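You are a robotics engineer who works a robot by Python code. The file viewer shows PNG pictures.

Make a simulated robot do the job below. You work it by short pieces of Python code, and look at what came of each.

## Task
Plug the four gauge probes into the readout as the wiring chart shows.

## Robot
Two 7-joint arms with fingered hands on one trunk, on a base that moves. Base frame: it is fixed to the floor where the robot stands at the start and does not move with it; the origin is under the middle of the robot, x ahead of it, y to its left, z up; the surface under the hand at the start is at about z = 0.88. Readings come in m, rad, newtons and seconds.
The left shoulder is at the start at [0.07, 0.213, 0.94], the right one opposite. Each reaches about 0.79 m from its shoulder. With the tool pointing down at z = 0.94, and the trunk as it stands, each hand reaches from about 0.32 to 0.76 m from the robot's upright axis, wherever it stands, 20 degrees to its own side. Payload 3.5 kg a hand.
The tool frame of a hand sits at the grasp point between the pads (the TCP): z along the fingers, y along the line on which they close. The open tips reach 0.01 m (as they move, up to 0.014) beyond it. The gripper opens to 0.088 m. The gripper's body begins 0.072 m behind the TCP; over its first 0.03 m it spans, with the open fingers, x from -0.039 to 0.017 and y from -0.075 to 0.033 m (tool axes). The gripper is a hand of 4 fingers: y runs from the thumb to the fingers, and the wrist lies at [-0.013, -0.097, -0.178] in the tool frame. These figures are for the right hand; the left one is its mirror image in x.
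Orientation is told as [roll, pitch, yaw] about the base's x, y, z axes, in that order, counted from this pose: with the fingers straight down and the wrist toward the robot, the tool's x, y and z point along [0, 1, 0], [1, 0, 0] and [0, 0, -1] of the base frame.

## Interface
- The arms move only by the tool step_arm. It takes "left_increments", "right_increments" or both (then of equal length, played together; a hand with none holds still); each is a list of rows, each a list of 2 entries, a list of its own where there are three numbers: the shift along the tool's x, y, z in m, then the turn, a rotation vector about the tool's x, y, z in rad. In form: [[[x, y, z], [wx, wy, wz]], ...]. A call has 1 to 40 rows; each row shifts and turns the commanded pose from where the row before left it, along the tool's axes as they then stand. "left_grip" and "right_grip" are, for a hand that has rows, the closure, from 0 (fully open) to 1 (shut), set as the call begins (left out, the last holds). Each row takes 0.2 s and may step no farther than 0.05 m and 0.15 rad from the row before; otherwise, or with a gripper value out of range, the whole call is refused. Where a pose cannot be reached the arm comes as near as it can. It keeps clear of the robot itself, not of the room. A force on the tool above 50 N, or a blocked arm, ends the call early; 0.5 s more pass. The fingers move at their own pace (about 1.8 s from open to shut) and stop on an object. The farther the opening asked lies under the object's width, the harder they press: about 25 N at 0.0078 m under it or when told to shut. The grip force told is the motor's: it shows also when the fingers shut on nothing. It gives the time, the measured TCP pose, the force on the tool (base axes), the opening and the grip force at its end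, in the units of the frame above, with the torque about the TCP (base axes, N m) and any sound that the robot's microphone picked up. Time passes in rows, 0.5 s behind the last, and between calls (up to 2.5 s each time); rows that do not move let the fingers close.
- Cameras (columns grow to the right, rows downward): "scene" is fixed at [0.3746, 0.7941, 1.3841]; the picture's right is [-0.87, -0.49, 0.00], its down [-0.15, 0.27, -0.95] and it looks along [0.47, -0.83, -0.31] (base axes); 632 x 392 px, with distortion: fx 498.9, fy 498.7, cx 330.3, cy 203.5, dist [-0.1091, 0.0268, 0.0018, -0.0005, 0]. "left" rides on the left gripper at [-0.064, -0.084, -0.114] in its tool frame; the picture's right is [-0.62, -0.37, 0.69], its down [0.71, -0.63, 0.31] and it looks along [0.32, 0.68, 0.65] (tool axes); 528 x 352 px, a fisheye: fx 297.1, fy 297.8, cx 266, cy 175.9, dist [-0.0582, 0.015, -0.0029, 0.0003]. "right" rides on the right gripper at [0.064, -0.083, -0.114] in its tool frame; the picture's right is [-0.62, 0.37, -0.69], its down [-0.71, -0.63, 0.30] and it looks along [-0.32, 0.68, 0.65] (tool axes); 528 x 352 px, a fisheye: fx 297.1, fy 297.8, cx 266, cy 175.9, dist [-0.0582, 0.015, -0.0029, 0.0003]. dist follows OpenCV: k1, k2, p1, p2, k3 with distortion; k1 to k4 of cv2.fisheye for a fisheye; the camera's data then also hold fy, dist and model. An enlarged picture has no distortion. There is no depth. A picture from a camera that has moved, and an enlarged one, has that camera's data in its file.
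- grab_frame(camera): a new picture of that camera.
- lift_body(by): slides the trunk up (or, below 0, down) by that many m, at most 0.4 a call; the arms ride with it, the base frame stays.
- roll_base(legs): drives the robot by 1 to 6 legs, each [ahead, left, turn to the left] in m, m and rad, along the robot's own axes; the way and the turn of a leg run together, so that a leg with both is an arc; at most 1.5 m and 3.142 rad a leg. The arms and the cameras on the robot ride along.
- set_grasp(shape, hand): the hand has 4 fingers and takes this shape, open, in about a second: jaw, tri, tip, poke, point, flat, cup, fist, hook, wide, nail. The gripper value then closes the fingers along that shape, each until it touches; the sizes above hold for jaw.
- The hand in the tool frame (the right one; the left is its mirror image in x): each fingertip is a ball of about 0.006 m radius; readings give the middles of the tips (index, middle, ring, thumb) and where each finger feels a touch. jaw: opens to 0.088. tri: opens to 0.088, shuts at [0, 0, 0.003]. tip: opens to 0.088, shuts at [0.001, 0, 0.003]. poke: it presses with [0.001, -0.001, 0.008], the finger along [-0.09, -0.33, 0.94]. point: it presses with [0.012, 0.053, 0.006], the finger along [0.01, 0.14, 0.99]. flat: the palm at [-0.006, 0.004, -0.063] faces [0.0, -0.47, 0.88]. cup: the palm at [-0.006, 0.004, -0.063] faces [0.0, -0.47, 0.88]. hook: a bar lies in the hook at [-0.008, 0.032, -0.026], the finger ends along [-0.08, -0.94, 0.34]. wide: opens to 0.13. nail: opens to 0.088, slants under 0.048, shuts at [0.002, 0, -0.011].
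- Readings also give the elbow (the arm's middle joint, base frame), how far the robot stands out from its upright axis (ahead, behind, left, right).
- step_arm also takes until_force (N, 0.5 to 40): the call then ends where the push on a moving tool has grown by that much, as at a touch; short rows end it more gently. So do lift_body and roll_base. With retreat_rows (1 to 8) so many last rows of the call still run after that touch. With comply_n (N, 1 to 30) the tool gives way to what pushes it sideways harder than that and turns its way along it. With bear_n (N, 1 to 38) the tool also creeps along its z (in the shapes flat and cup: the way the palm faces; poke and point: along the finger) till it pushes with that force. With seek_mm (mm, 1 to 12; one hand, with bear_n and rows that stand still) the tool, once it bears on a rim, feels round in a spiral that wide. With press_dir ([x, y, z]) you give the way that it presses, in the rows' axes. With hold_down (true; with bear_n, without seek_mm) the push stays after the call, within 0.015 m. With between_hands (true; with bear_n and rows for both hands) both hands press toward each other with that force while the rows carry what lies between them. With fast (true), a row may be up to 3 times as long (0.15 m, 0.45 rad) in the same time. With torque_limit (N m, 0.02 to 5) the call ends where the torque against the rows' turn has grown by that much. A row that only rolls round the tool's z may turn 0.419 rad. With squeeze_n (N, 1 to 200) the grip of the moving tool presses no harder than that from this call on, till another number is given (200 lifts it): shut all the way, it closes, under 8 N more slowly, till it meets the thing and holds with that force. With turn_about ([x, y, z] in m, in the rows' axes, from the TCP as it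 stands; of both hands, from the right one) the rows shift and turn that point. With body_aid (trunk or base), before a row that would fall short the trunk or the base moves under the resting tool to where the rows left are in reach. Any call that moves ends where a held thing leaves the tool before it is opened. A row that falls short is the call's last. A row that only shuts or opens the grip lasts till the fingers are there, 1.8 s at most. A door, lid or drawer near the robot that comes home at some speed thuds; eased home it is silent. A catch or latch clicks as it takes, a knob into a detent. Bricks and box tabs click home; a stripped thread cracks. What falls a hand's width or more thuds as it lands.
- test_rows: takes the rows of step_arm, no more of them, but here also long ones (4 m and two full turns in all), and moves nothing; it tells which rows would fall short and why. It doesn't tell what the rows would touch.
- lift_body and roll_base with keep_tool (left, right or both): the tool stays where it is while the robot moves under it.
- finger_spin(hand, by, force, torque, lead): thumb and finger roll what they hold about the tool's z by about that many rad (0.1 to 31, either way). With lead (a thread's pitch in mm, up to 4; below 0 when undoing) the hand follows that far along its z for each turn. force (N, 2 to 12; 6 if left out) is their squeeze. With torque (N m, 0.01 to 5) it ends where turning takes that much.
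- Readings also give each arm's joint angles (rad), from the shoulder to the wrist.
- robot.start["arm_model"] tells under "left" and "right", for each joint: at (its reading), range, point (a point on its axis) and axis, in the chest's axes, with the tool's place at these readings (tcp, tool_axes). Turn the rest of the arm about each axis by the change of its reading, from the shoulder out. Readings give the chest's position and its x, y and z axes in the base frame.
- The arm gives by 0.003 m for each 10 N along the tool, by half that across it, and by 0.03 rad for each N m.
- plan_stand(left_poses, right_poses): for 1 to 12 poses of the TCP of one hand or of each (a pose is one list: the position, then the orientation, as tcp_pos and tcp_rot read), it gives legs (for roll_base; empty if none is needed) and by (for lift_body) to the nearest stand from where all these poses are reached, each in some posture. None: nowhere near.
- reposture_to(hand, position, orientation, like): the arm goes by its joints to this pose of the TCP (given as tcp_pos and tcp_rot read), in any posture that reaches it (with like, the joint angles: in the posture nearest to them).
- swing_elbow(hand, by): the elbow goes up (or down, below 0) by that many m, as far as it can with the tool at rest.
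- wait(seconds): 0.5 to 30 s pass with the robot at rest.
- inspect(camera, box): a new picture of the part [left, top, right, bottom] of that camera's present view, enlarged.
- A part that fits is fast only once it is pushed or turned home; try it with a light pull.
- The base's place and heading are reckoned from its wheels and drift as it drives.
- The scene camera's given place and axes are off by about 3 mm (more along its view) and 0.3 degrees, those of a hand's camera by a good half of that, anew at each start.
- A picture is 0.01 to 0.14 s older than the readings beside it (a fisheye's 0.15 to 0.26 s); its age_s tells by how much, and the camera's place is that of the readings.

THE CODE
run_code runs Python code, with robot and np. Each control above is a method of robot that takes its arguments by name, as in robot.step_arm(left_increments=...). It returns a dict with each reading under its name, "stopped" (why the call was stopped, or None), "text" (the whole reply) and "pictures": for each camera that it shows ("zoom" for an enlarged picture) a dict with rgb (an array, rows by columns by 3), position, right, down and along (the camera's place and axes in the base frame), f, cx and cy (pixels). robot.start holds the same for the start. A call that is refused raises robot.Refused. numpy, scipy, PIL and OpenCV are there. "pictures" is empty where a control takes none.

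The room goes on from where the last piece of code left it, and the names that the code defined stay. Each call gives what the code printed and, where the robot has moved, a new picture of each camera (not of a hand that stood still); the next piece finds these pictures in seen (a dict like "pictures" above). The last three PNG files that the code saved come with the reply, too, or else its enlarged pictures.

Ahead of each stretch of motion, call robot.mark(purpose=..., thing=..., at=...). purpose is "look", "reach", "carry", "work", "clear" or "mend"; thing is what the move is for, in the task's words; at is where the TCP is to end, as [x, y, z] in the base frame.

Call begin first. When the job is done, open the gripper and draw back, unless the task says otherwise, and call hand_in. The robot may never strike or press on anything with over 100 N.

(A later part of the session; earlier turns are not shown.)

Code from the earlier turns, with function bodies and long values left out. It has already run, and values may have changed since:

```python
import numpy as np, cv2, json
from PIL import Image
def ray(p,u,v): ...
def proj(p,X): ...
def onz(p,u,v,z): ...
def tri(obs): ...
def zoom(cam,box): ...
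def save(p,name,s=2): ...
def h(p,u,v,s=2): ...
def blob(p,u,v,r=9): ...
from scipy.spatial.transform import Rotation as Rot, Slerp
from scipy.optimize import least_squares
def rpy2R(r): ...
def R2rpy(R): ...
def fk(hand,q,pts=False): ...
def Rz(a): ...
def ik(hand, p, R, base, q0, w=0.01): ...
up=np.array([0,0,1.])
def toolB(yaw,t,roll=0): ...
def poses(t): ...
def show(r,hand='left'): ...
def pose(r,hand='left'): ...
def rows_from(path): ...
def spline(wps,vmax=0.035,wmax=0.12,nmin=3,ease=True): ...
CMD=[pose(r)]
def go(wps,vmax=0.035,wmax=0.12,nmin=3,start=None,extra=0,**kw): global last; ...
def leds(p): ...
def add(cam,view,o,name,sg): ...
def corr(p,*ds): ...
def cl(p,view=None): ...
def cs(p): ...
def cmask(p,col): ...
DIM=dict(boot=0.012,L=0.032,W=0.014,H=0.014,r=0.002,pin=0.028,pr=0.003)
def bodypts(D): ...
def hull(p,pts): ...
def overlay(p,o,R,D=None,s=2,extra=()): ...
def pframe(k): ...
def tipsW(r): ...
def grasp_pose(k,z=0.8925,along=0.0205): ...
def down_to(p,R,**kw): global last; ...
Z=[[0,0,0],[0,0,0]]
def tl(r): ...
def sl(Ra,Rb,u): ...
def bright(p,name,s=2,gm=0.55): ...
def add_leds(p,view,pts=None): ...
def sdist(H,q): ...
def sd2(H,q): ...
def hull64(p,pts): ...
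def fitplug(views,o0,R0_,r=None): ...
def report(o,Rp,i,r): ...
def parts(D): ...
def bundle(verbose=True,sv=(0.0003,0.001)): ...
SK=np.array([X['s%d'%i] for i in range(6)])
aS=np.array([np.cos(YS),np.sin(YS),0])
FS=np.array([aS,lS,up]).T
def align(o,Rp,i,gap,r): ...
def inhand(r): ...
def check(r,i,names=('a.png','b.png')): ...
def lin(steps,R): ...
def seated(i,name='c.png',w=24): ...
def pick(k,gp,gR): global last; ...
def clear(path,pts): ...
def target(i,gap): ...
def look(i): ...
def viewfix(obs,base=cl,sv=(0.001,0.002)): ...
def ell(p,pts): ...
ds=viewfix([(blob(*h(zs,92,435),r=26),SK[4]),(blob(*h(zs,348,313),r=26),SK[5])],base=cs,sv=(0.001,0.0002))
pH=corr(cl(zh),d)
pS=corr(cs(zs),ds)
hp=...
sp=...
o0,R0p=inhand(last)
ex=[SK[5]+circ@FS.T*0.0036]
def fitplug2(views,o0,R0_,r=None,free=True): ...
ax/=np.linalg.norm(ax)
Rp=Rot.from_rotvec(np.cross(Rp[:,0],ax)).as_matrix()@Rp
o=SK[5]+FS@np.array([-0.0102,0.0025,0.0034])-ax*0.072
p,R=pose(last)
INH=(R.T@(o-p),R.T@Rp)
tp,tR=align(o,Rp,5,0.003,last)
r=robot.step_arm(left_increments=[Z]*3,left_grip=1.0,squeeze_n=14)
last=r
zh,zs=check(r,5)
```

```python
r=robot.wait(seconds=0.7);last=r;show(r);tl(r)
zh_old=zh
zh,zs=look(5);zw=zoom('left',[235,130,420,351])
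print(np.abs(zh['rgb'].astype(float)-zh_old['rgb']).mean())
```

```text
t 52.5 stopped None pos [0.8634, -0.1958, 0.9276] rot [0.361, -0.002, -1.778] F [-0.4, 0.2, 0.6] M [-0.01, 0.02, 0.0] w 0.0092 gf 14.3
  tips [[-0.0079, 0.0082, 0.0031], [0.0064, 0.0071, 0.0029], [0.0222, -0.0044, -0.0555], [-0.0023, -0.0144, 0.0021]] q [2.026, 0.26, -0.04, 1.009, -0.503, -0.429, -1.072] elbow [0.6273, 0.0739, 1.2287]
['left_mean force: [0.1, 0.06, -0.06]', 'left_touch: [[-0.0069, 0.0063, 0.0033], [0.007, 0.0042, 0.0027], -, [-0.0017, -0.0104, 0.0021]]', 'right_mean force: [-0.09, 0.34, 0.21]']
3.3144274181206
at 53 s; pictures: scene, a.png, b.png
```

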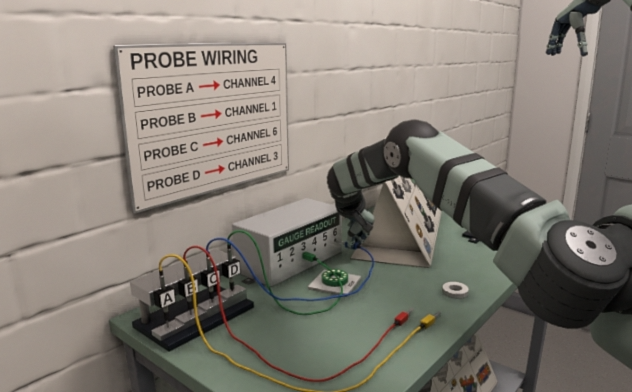

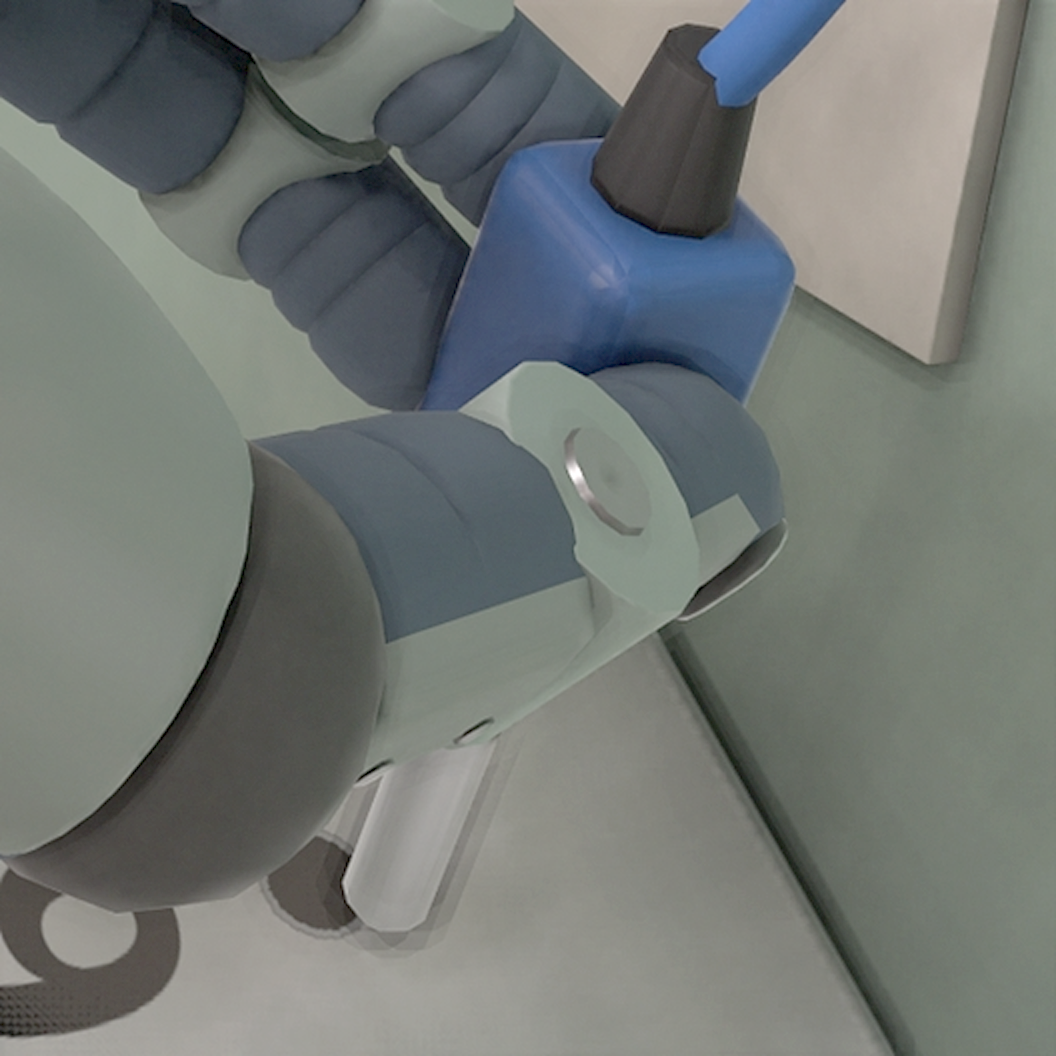

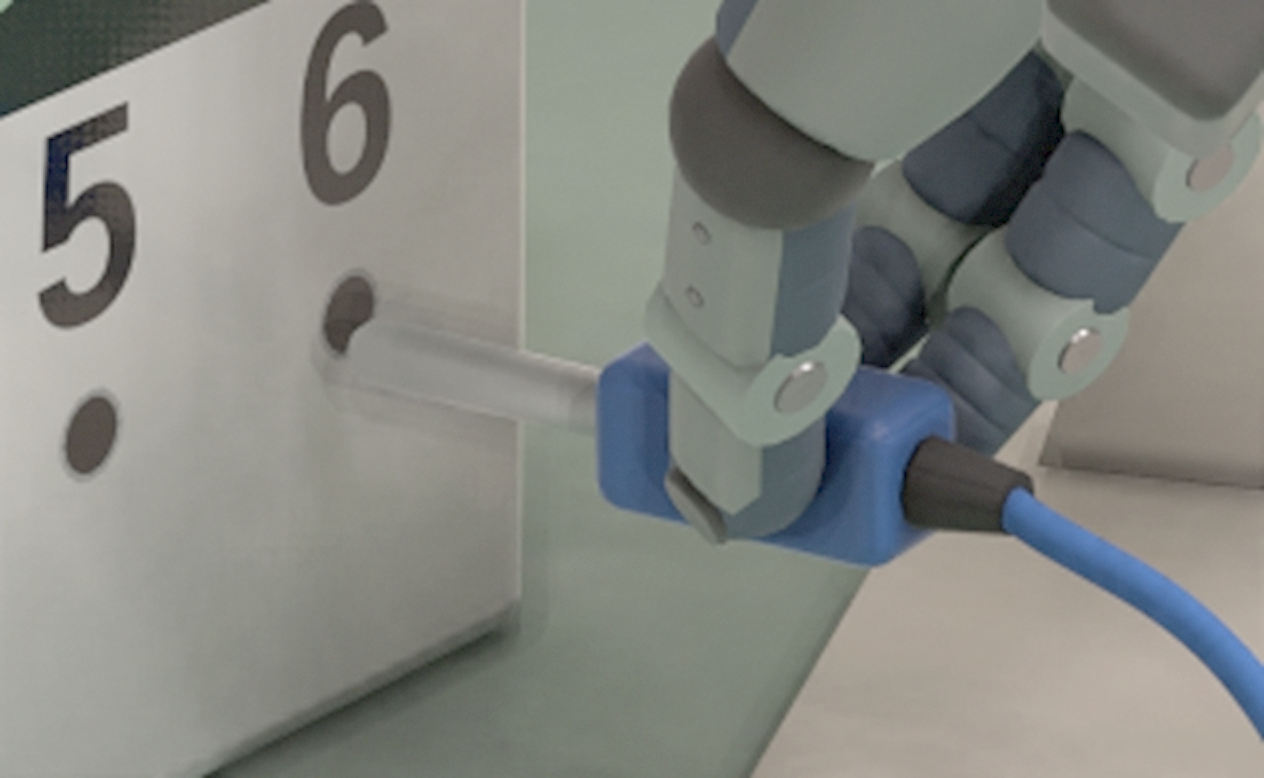

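```python
bright(zw,'c.png')
s5=proj(cl(zw),SK[4])[0];print(s5*2)
d=viewfix([(blob(zw,s5[0],s5[1]+3,r=22),SK[4]),(h(zh,316,883),SK[5])])
pH=corr(cl(zh),d);pS=corr(cs(zs),ds)
hp={0:[(548,141),(590,139),(514,152),(495,185),(472,245),(447,325),(424,400),(745,203),(780,243),(794,272),(788,300),(770,345),(748,398)],
    1:[(343,885),(352,912),(378,930),(405,931),(425,920),(450,855),(470,800),(490,750),(360,830),(380,778)],
    2:[(692,25),(668,35),(640,85),(605,140),(718,31),(753,115),(740,180)]}
sp={0:[(598,400),(598,450),(602,490),(618,508),(660,518),(610,362),(635,350),(790,551),(840,562),(872,567),(905,553),(880,370),(920,380),(948,392),(955,420)],
    1:[(450,332),(520,349),(580,364),(440,398),(510,415),(580,432),(347,345),(356,326),(370,319)],
    2:[(960,447),(1000,464),(1030,480),(950,530),(995,532)]}
for w in ([1.5,2,2],[50,50,50]):
    o,Rp=fitplug2([(pH,hp,[1,1.5,2]),(pS,sp,w)],o0,R0p) if False else fitplug2([(pH,hp,[1,1.5,2]),(pS,sp,w)],*inhand(last));tip=report(o,Rp,5,last)
    if w[0]<2: keep=(o,Rp)
o,Rp=keep
Image.fromarray(overlay(pH,o,Rp,extra=ex)).save('a.png');Image.fromarray(overlay(pS,o,Rp,extra=ex)).save('b.png')
```

```text
[303.7676 874.4315]
viewfix [ 0.465  -1.1821 -0.899   0.8297  0.2221 -0.098 ] res [ 0.21  0.37 -0.09 -0.23]
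rms 0.86 scene shift px [-0.8407 -0.6228]
[ 0.4  0.6 -0.1  1.4  2.   0.2 -1.8 -0.3 -0.3 -1.  -0.1  0.6  1.  -0.6
 -0.6 -0.3 -0.1  1.5  0.9  0.2  0.1  0.4  0.3  0.2  0.  -0.3  0.3 -0.
 -0.2  0.2 -0.4 -0.4 -1.5 -0.1  0.   0.1 -1.   1.   0.8  0.1 -0.9  0.2
 -0.1 -1.2 -0.9  1.7  1.4  1.  -1.2 -0.9 -0.7 -0.9  0.6  0.5 -1.3 -1.5
 -2.3  0.2 -0. ]
tip rel socket (a,l,u) mm [-4.6321  5.6165 -0.7136] axis [ 0.9923  0.1241 -0.0053] rot [0.1383 0.3102 7.1294]
tips in plug frame [[14.2358 -8.0811 -0.1628]
 [27.5246 -9.0667  5.1456]
 [23.2666  3.4947 65.2832]
 [22.6072 13.4804  2.6903]]
rms 0.45 scene shift px [-0.0164  0.0079]
[ 0.1  0.5 -0.7  0.7  1.5 -0.2 -1.9 -0.2  0.3 -0.8 -0.4  0.2  0.5 -0.1
 -0.   0.  -0.2  1.   0.4 -0.3 -0.3  0.9  0.8  0.2 -0.3 -0.6 -0.   0.
  0.   0.4  0.   0.  -0.   0.   0.   0.  -0.   0.1  0.1  0.  -0.  -0.
 -0.  -0.1 -0.1  0.1  0.1  0.  -0.1 -0.  -0.   0.   0.1  0.  -0.1 -0.1
 -0.1  0.   0. ]
tip rel socket (a,l,u) mm [-5.1546  5.8586 -0.5932] axis [ 0.9929  0.1181 -0.0147] rot [1.22   0.9143 6.7733]
tips in plug frame [[14.7821 -8.7486 -0.6472]
 [28.0261 -9.5474  4.8024]
 [23.1271  4.1558 64.6411]
 [22.9951 12.9164  1.8618]]
at 53 s; pictures: c.png, a.png, b.png
```

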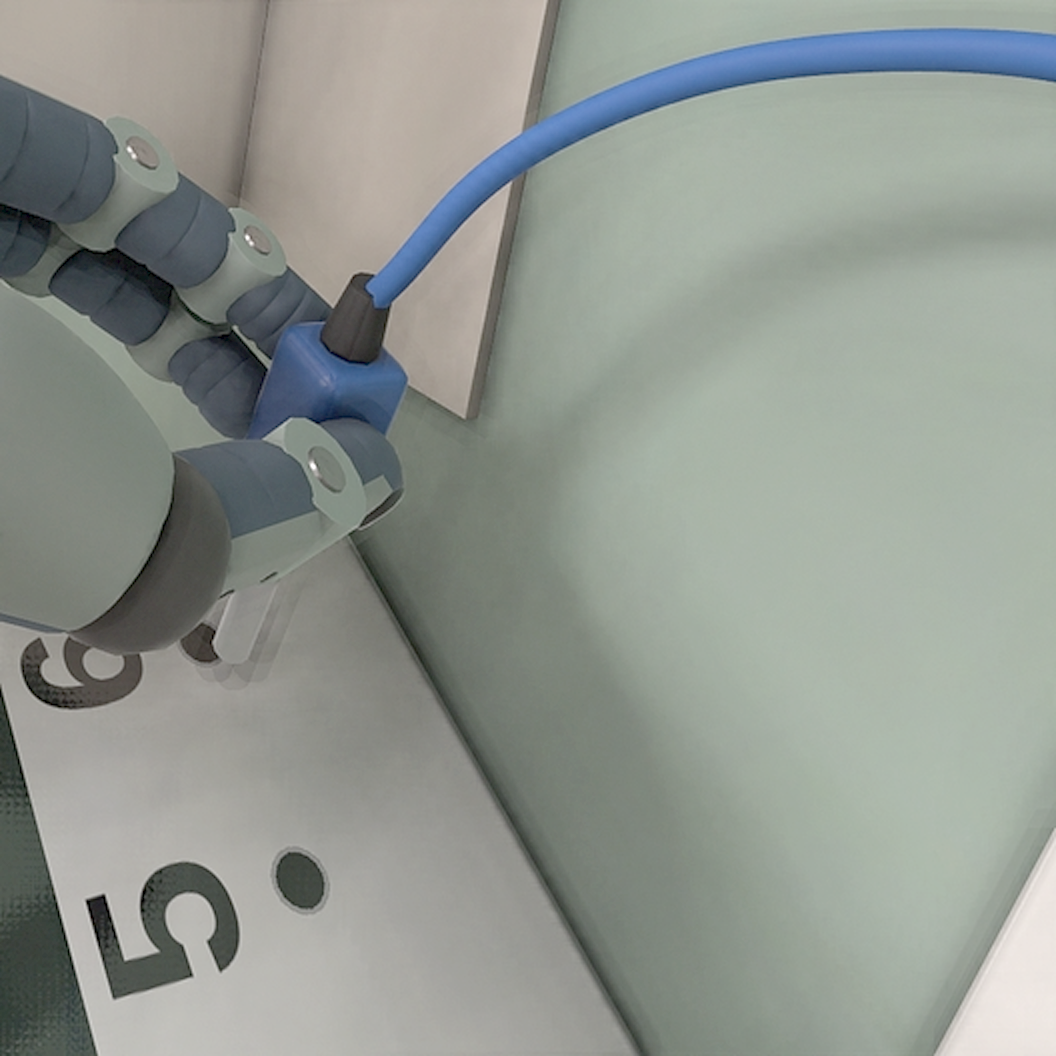

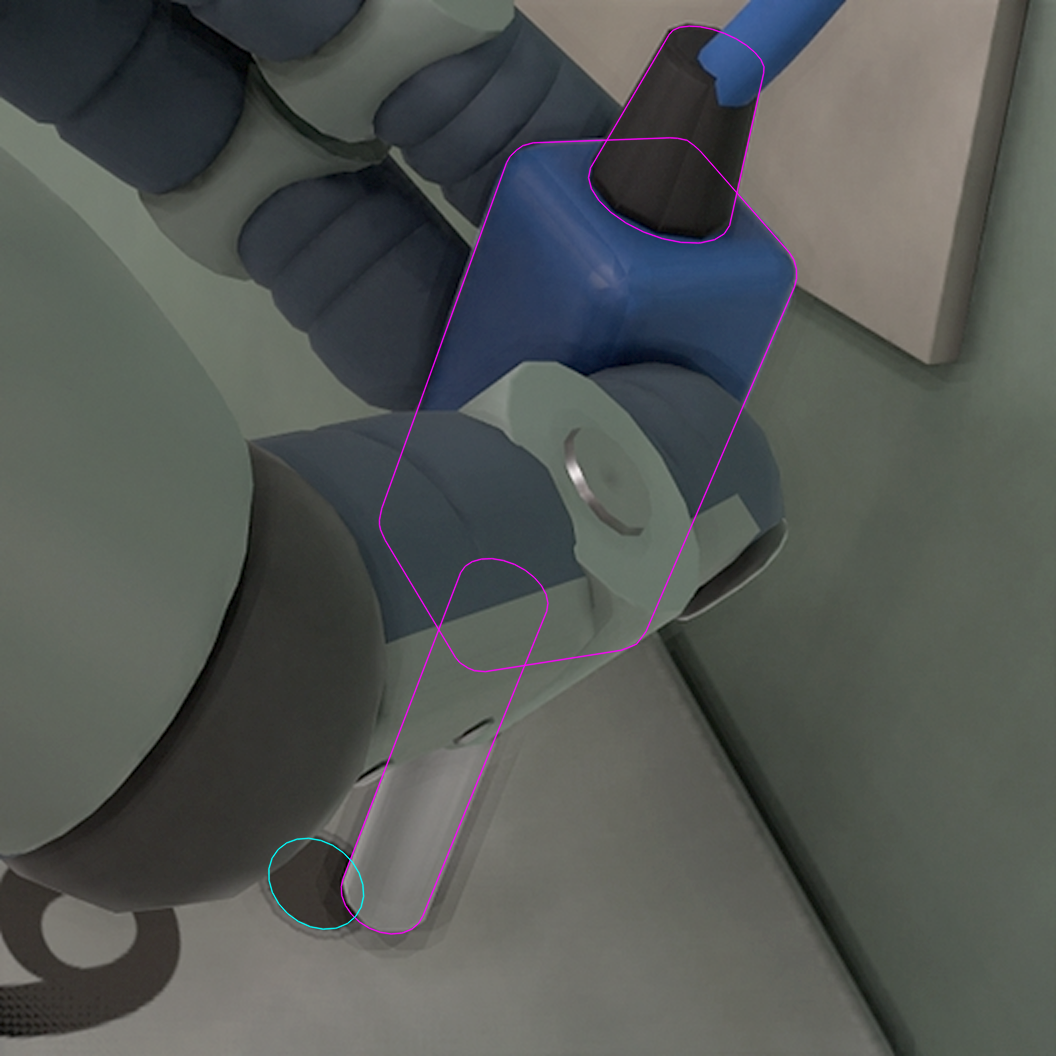

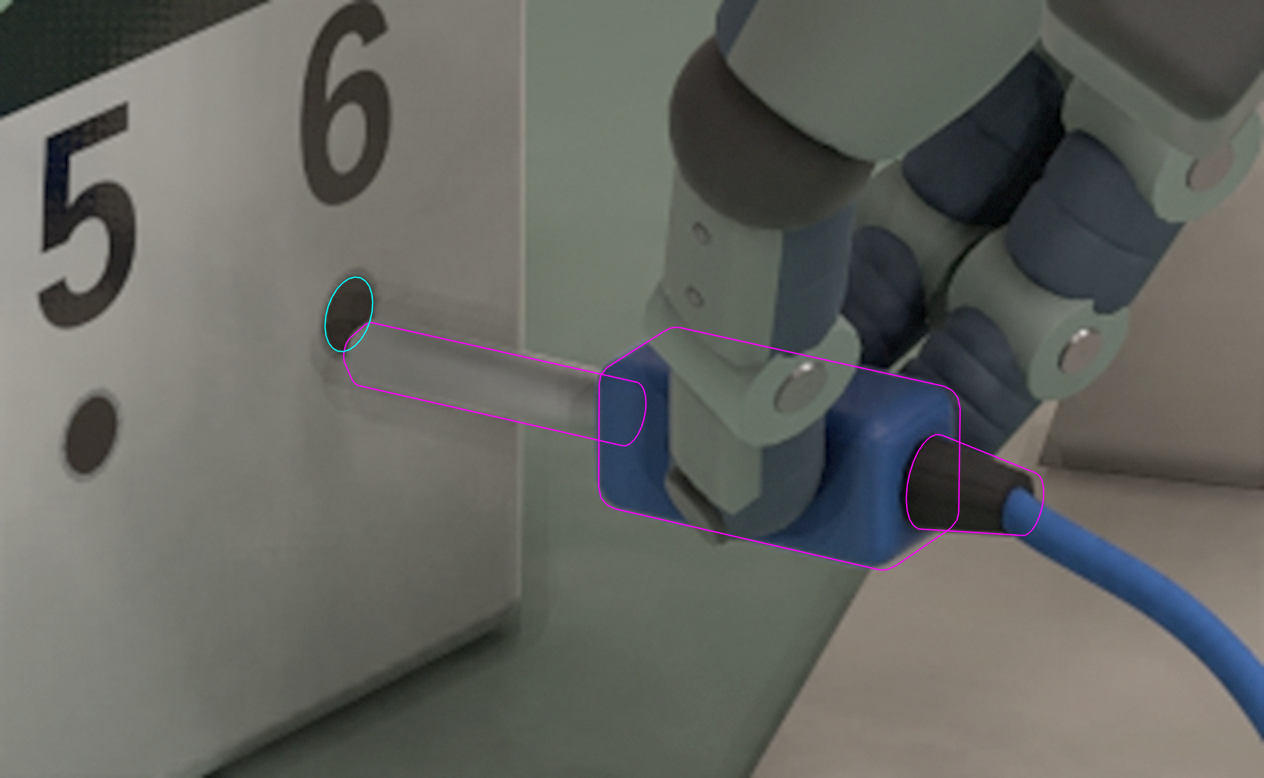

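```python
ims=[zh['rgb']]
for k in range(3):
    r=robot.wait(seconds=0.5);last=r;print(r['t'],r['left_grip_force'],r['left_fingertips'])
    ims.append(zoom('left',[235,195,335,305])['rgb'])
bright({'rgb':np.vstack([np.hstack(ims[:2]),np.hstack(ims[2:])])},'a.png',s=1)
```

```text
53.1 14.6 [[-0.0079, 0.0082, 0.0031], [0.0064, 0.0071, 0.0029], [0.0222, -0.0044, -0.0555], [-0.0023, -0.0144, 0.0021]]
53.6 14.3 [[-0.007, 0.008, 0.0028], [0.0075, 0.0073, 0.0043], [0.0222, -0.0044, -0.0555], [0.0003, -0.0146, 0.0019]]
54.1 14.1 [[-0.007, 0.008, 0.0028], [0.0075, 0.0073, 0.0043], [0.0222, -0.0044, -0.0555], [0.0003, -0.0146, 0.0019]]
at 54 s; pictures: scene, a.png
```

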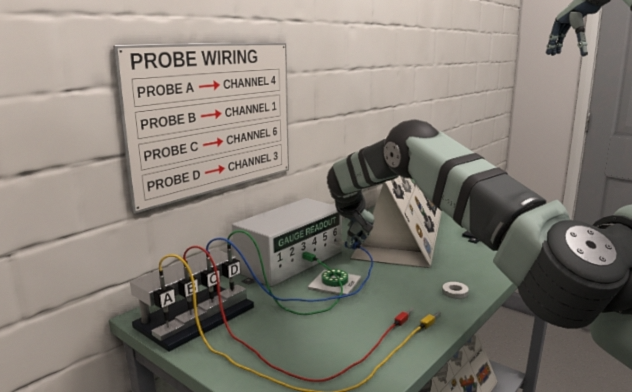

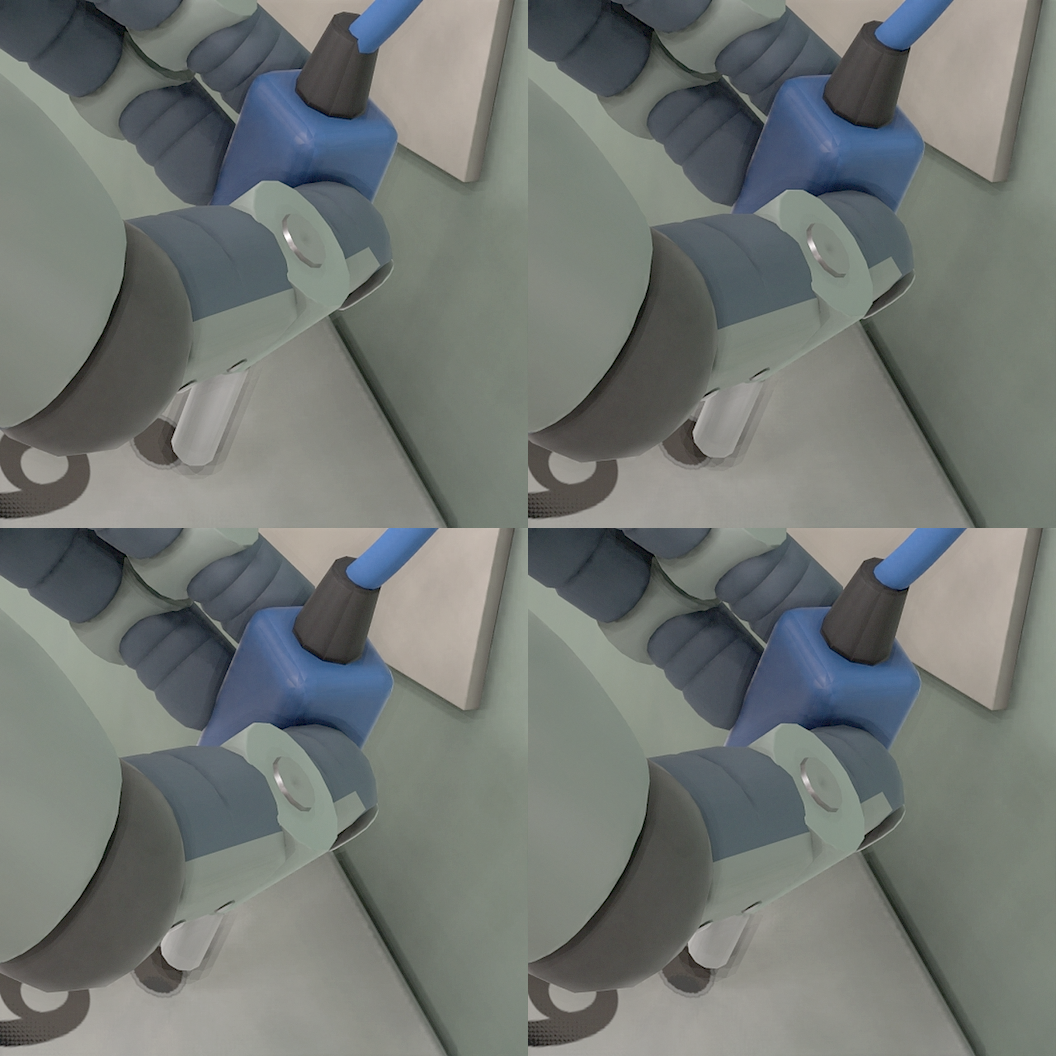

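```python
zh,zs=look(5)
```

```text
at 54 s; pictures: a.png, b.png
```

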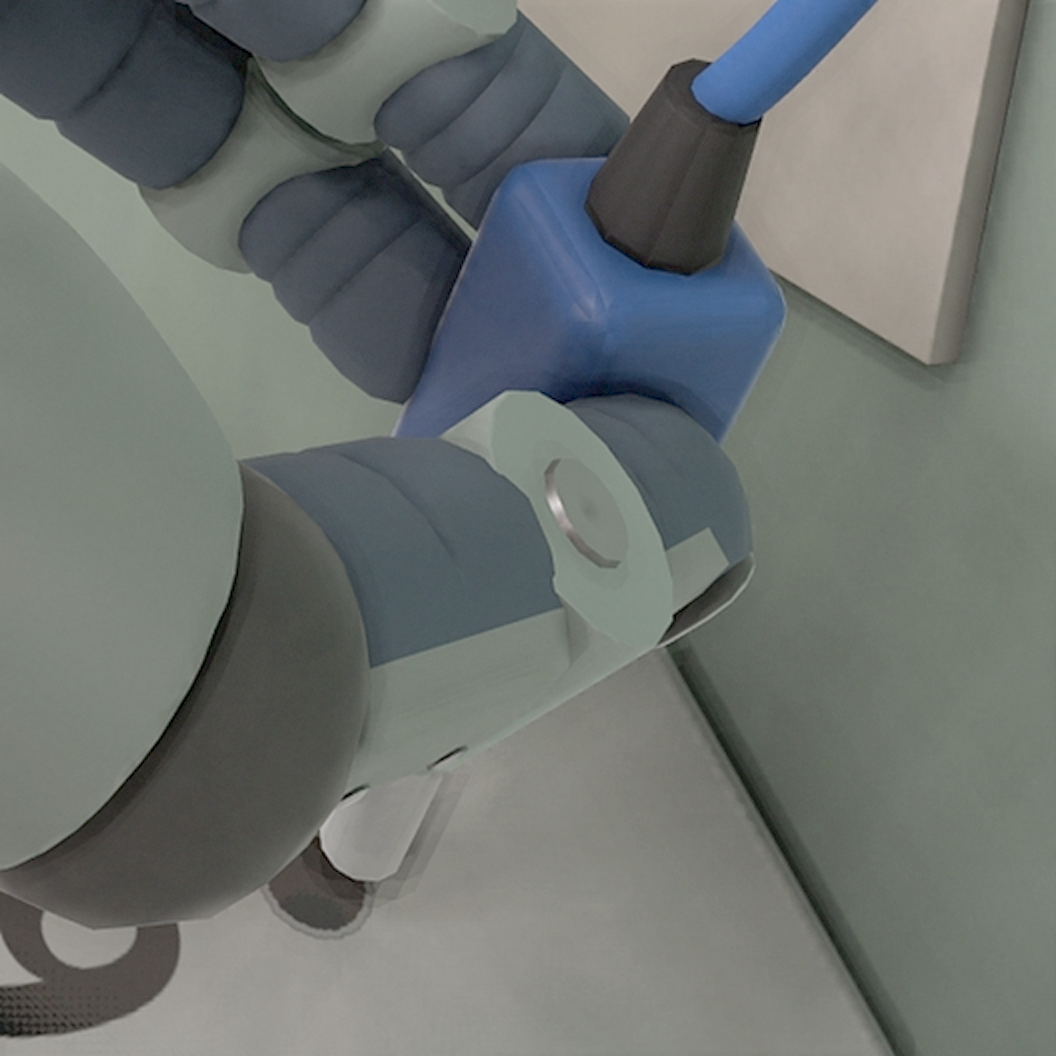

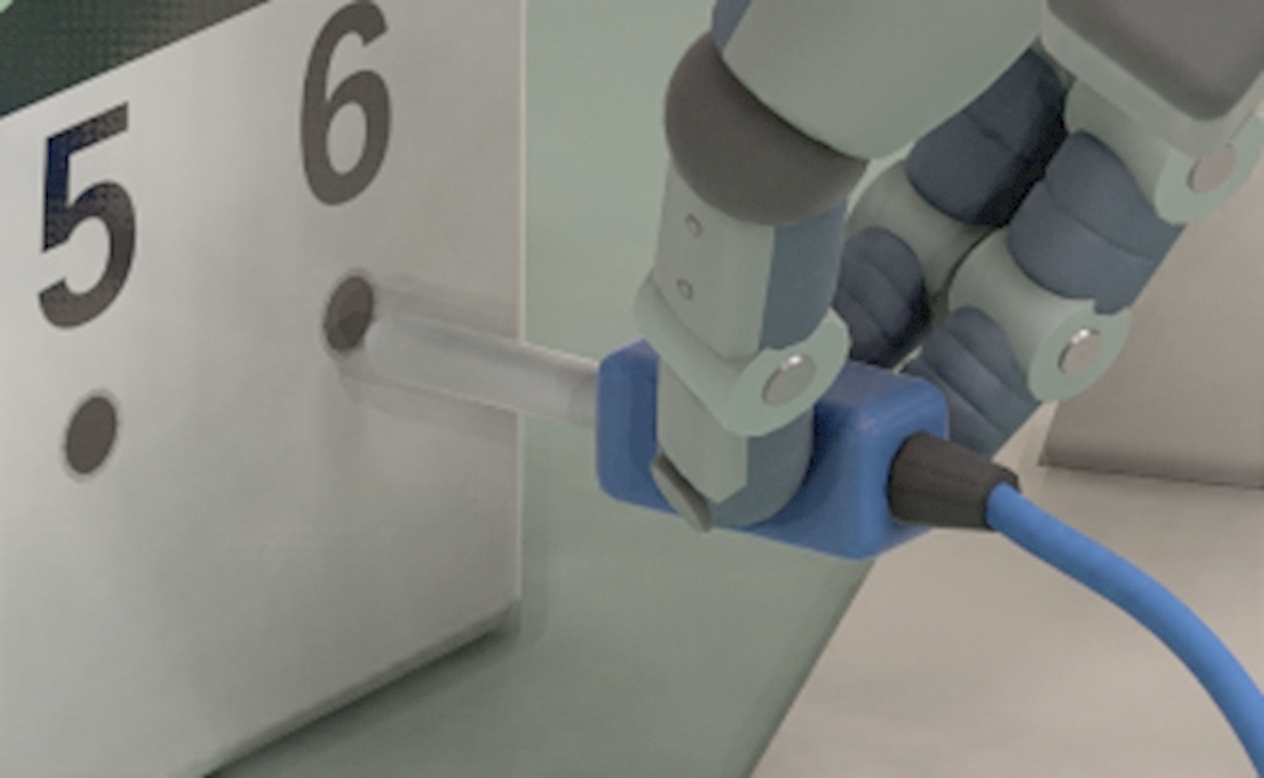

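```python
pH=corr(cl(zh),d);pS=corr(cs(zs),ds)
hp={0:[(548,158),(595,158),(514,168),(496,195),(472,245),(440,325),(398,428),(738,225),(770,269),(784,300),(779,333),(755,380),(724,437)],
    1:[(320,835),(326,858),(348,877),(375,882),(394,873),(412,835),(436,785)],
    2:[(696,59),(674,67),(640,112),(603,168),(759,130),(742,190),(733,222)]}
sp={0:[(597,395),(596,440),(600,480),(615,497),(660,509),(605,360),(632,343),(780,541),(830,554),(858,560),(900,545),(870,365),(915,376),(941,388),(949,420)],
    1:[(450,323),(520,341),(580,356),(440,385),(510,406),(580,424),(366,335),(374,315),(390,306)],
    2:[(950,442),(990,460),(1017,478),(940,525),(985,529)]}
for w in ([50,50,50],[1.5,2,2]):
    o,Rp=fitplug2([(pH,hp,[1,1.5,2]),(pS,sp,w)],*inhand(last));tip=report(o,Rp,5,last)
Image.fromarray(overlay(pH,o,Rp,extra=ex)).save('a.png');Image.fromarray(overlay(pS,o,Rp,extra=ex)).save('b.png')
```

```text
rms 0.3 scene shift px [-0.0023 -0.0145]
[ 0.5 -0.2 -0.8 -0.1  1.2  0.2 -0.7 -0.5  0.8 -0.8  0.1  0.4 -0.1 -0.
  0.  -0.1  0.   0.4 -0.2 -0.4  0.4 -0.2  0.2 -0.2  0.1  0.1  0.1 -0.
  0.  -0.  -0.  -0.  -0.  -0.  -0.   0.  -0.  -0.   0.   0.  -0.  -0.
  0.   0.   0.  -0.1 -0.  -0.   0.   0.1  0.1 -0.  -0.  -0.1 -0.  -0. ]
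tip rel socket (a,l,u) mm [-3.5694  0.672  -1.6169] axis [ 0.9992  0.0185 -0.0342] rot [2.4227 1.982  1.019 ]
tips in plug frame [[15.1661 -9.0221  0.0603]
 [29.1437 -8.8737  4.255 ]
 [20.3163  5.8983 64.5285]
 [22.7306 13.3481  2.7459]]
rms 0.56 scene shift px [ 0.2063 -1.1063]
[ 0.7 -0.2 -0.6  0.2  1.3  0.3 -0.8 -0.5  0.4 -1.   0.3  0.6  0.2 -0.5
 -0.4 -0.4 -0.   0.7  0.2 -0.   0.4 -0.1  0.3 -0.1 -0.   0.   0.1 -0.2
  0.1 -1.  -0.2 -0.1 -1.4 -0.6  0.2  0.2 -0.2 -0.1  0.2  0.3 -0.7 -0.1
  0.4  0.3  0.3 -0.8 -0.  -0.  -0.   1.4  1.1 -0.6 -0.7 -1.3 -0.1  0. ]
tip rel socket (a,l,u) mm [-3.3115  0.549  -1.6416] axis [ 0.9993  0.0211 -0.0294] rot [1.778  1.7039 1.1812]
tips in plug frame [[14.8865 -8.7394  0.2388]
 [28.8838 -8.6764  4.3691]
 [20.3793  5.4344 64.847 ]
 [22.5252 13.5783  3.1422]]
at 54 s; pictures: a.png, b.png
```

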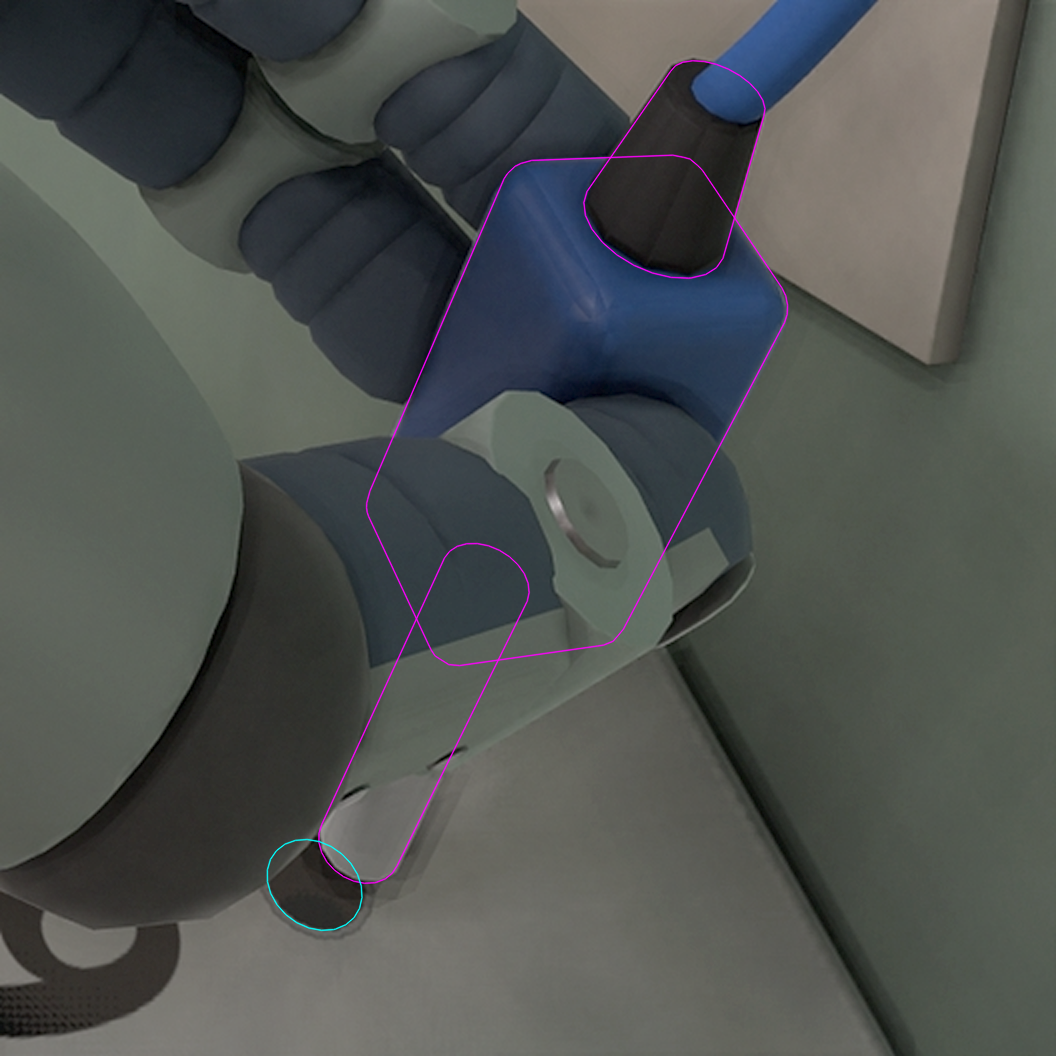

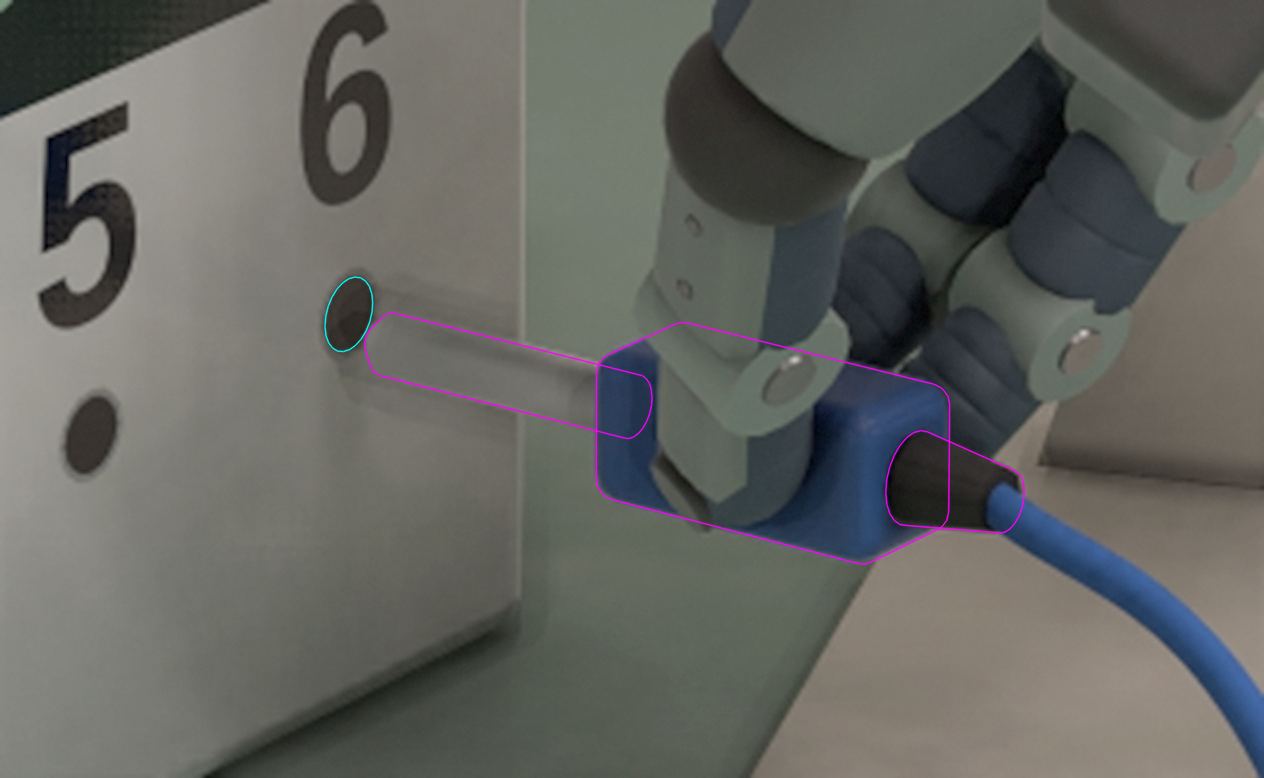

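```python
p,R=pose(last);INH=(R.T@(o-p),R.T@Rp)
tp,tR=align(o,Rp,5,0.0025,last);print((tp-p)@FS*1000)
robot.mark(purpose='work',thing='plug of probe C (blue) into channel 6',at=[float(x) for x in tp+aS*0.0335])
path,rw=spline([(p,R),(tp,tR)],0.002,0.02,nmin=2,ease=False)
st=[aS*0.0012]*2+[aS*0.0018]*2+[aS*0.003]*4
r=robot.step_arm(left_increments=rw+lin(st,tR),until_force=6);last=r;show(r);tl(r)
print('F',np.array(r['left_force'])@FS)
zh,zs=check(r,5)
```

```text
[0.6025 0.5292 0.1366]
t 56.5 stopped None pos [0.8811, -0.1989, 0.9299] rot [0.388, -0.005, -1.795] F [-5.7, 1.0, 0.3] M [0.01, 0.0, 0.01] w 0.0096 gf 14.3
  tips [[-0.0073, 0.0083, 0.0024], [0.0078, 0.0079, 0.0032], [0.0222, -0.0044, -0.0555], [-0.0009, -0.0141, 0.002]] q [1.96, 0.278, -0.019, 0.881, -0.517, -0.48, -1.079] elbow [0.6337, 0.0717, 1.207]
['left_touch: [[-0.0072, 0.0047, 0.0035], [0.0069, 0.0051, 0.0027], -, [-0.001, -0.0097, 0.0023]]']
F [-5.7871  0.0014  0.3   ]
tip rel socket (a,l,u) mm [14.8485 -0.3402  2.0252] axis [ 1.      0.0041 -0.0026] rot [1.5391 0.1531 0.233 ]
tips in plug frame [[14.441  -9.0071  0.5032]
 [28.71   -9.2315  5.5187]
 [20.3793  5.4344 64.847 ]
 [21.4277 13.1207  2.6074]]
at 56 s; pictures: scene, left, a.png, b.png
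```

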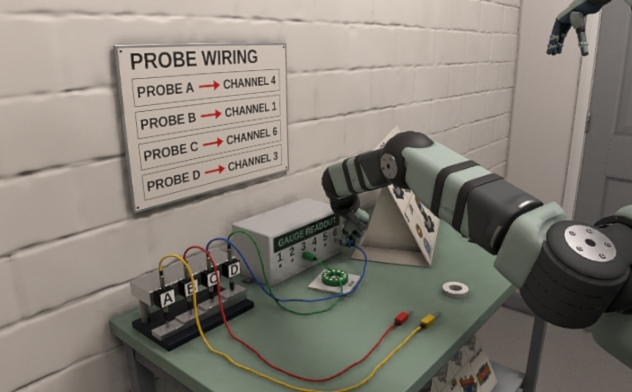

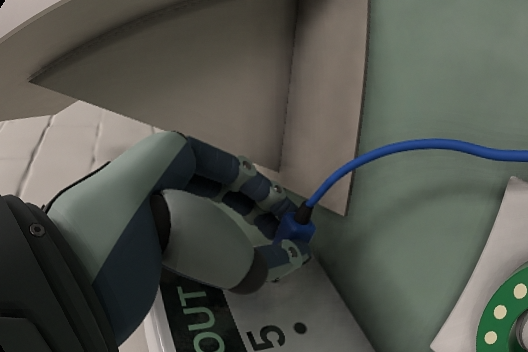

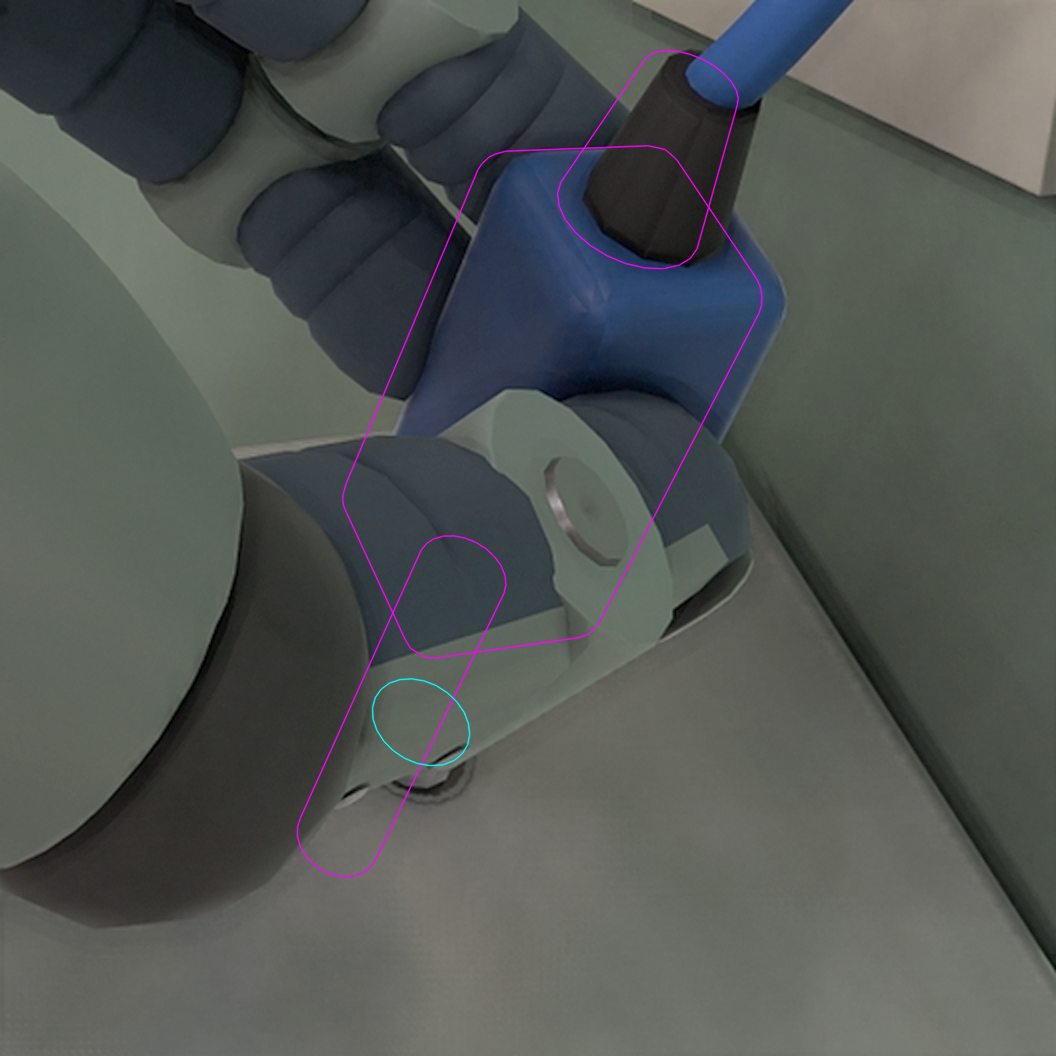

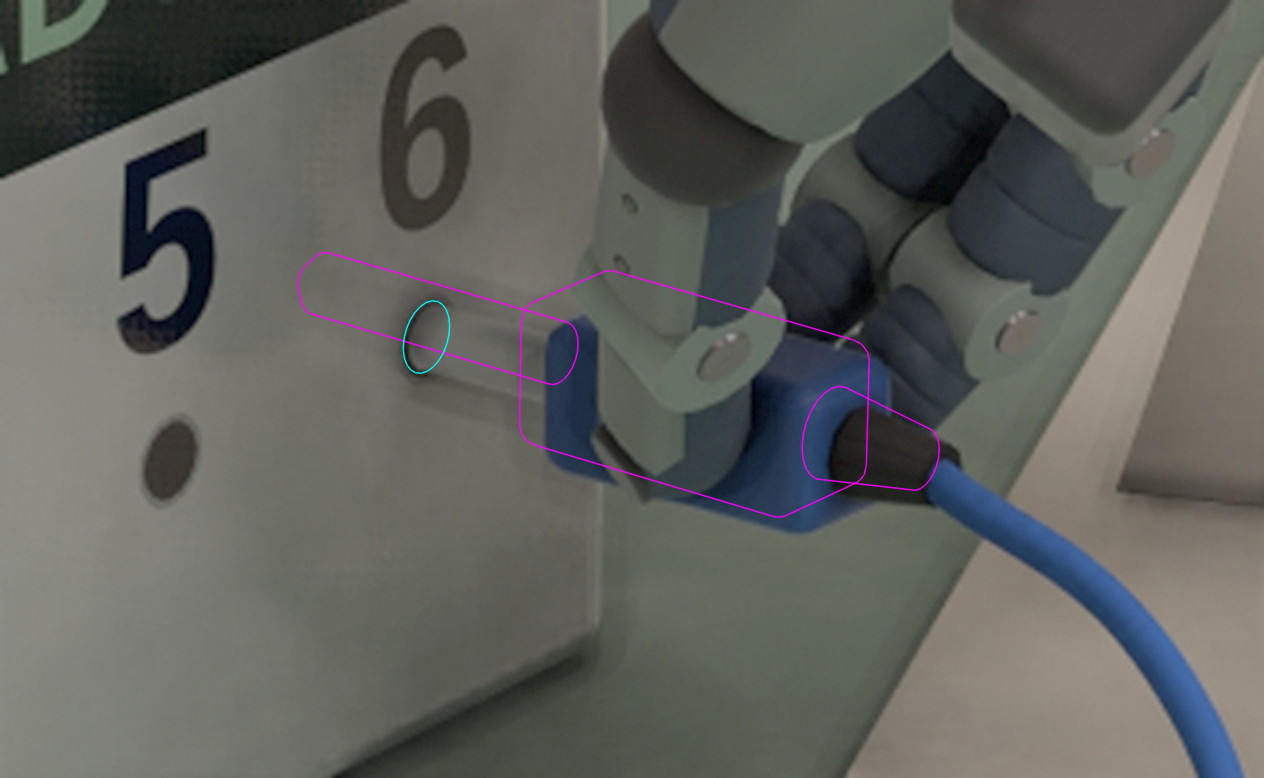

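```python
p,R=pose(last)
st=[aS*0.002-up*0.0002]*3+[aS*0.0022]*4+[aS*0.0014]*5
r=robot.step_arm(left_increments=lin(st,R)+[Z]*2,until_force=12,left_grip=1.0,squeeze_n=20);last=r;show(r);tl(r)
print('F',np.array(r['left_force'])@FS,(pose(r)[0]-p)@FS)
seated(5,'a.png');
```

```text
t 59.4 stopped None pos [0.9001, -0.2021, 0.9293] rot [0.386, -0.003, -1.795] F [-8.5, 3.2, -0.2] M [-0.02, 0.02, 0.05] w 0.0089 gf 20.0
  tips [[-0.0085, 0.0083, 0.0033], [0.0045, 0.0074, 0.0029], [0.0222, -0.0044, -0.0555], [-0.0027, -0.0146, 0.002]] q [1.826, 0.305, 0.072, 0.623, -0.513, -0.625, -1.061] elbow [0.642, 0.075, 1.1705]
['left_mean force: [-9.65, 2.78, -0.16]', 'left_touch: [[-0.0077, 0.0047, 0.0018], [0.005, 0.005, 0.0031], -, [-0.0028, -0.0105, 0.0023]]', 'right_mean force: [-0.26, 0.08, -0.49]', 'heard: snap']
F [-8.9247  1.6853 -0.2   ] [ 0.0193  0.0001 -0.0006]
at 59 s; pictures: scene, left, a.png
```

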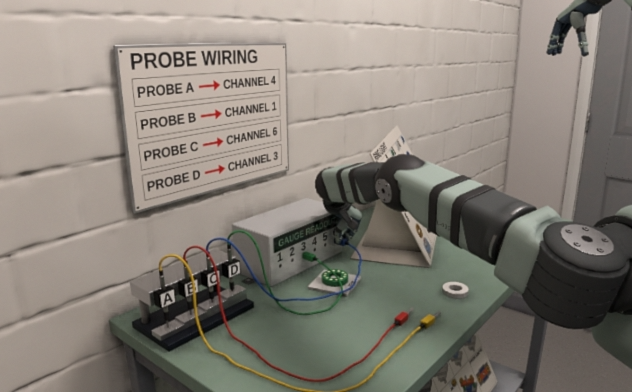

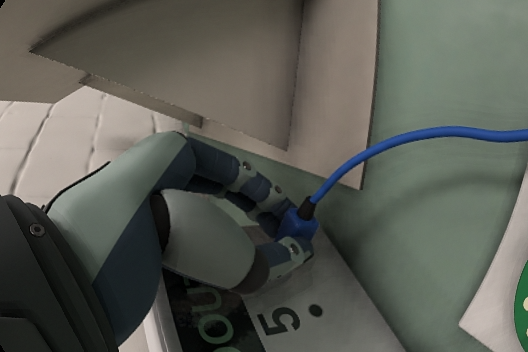

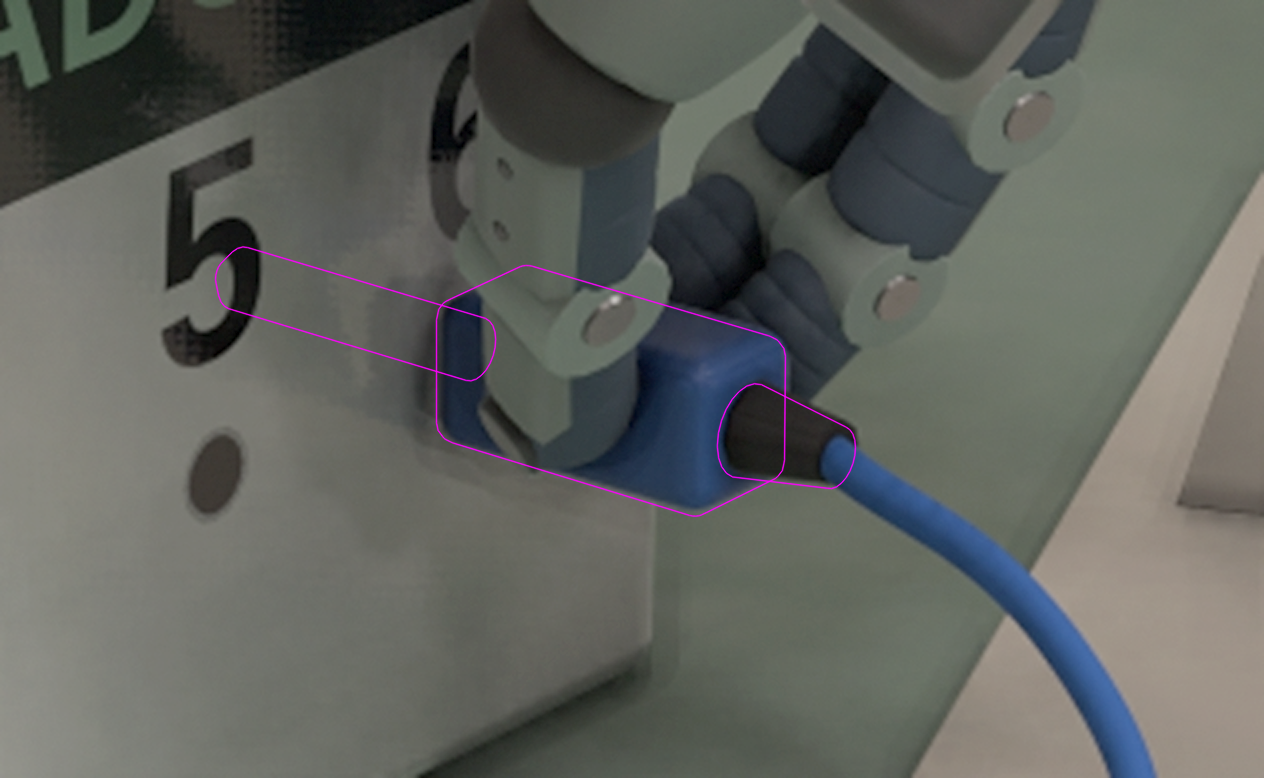

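```python
def pull(i,mm=7.5):
    global last
    p,R=pose(last)
    r=robot.step_arm(left_increments=lin([-aS*mm/4000]*4,R)+[Z]*2);last=r;show(r);tl(r)
    print('F',np.array(r['left_mean force'])@FS,(pose(r)[0]-p)@FS)
    seated(i,'a.png')
pull(5)
```

```text
t 60.9 stopped None pos [0.8981, -0.201, 0.9284] rot [0.392, -0.003, -1.793] F [3.5, -2.5, 0.0] M [0.02, -0.02, 0.07] w 0.0085 gf 20.4
  tips [[-0.0085, 0.0083, 0.0033], [0.0039, 0.0086, 0.0026], [0.0222, -0.0044, -0.0555], [0.0005, -0.0132, 0.0018]] q [1.88, 0.3, 0.026, 0.724, -0.524, -0.559, -1.068] elbow [0.6401, 0.0722, 1.1888]
['left_mean force: [4.27, -1.95, -0.14]', 'left_touch: [[-0.0081, 0.006, 0.0023], [0.0036, 0.0058, 0.0029], -, [0.0008, -0.0094, 0.0023]]', 'right_mean force: [0.62, -0.08, -0.27]']
F [ 4.5424 -1.1839 -0.14  ] [-0.0022  0.0007 -0.0009]
at 61 s; pictures: scene, a.png
```

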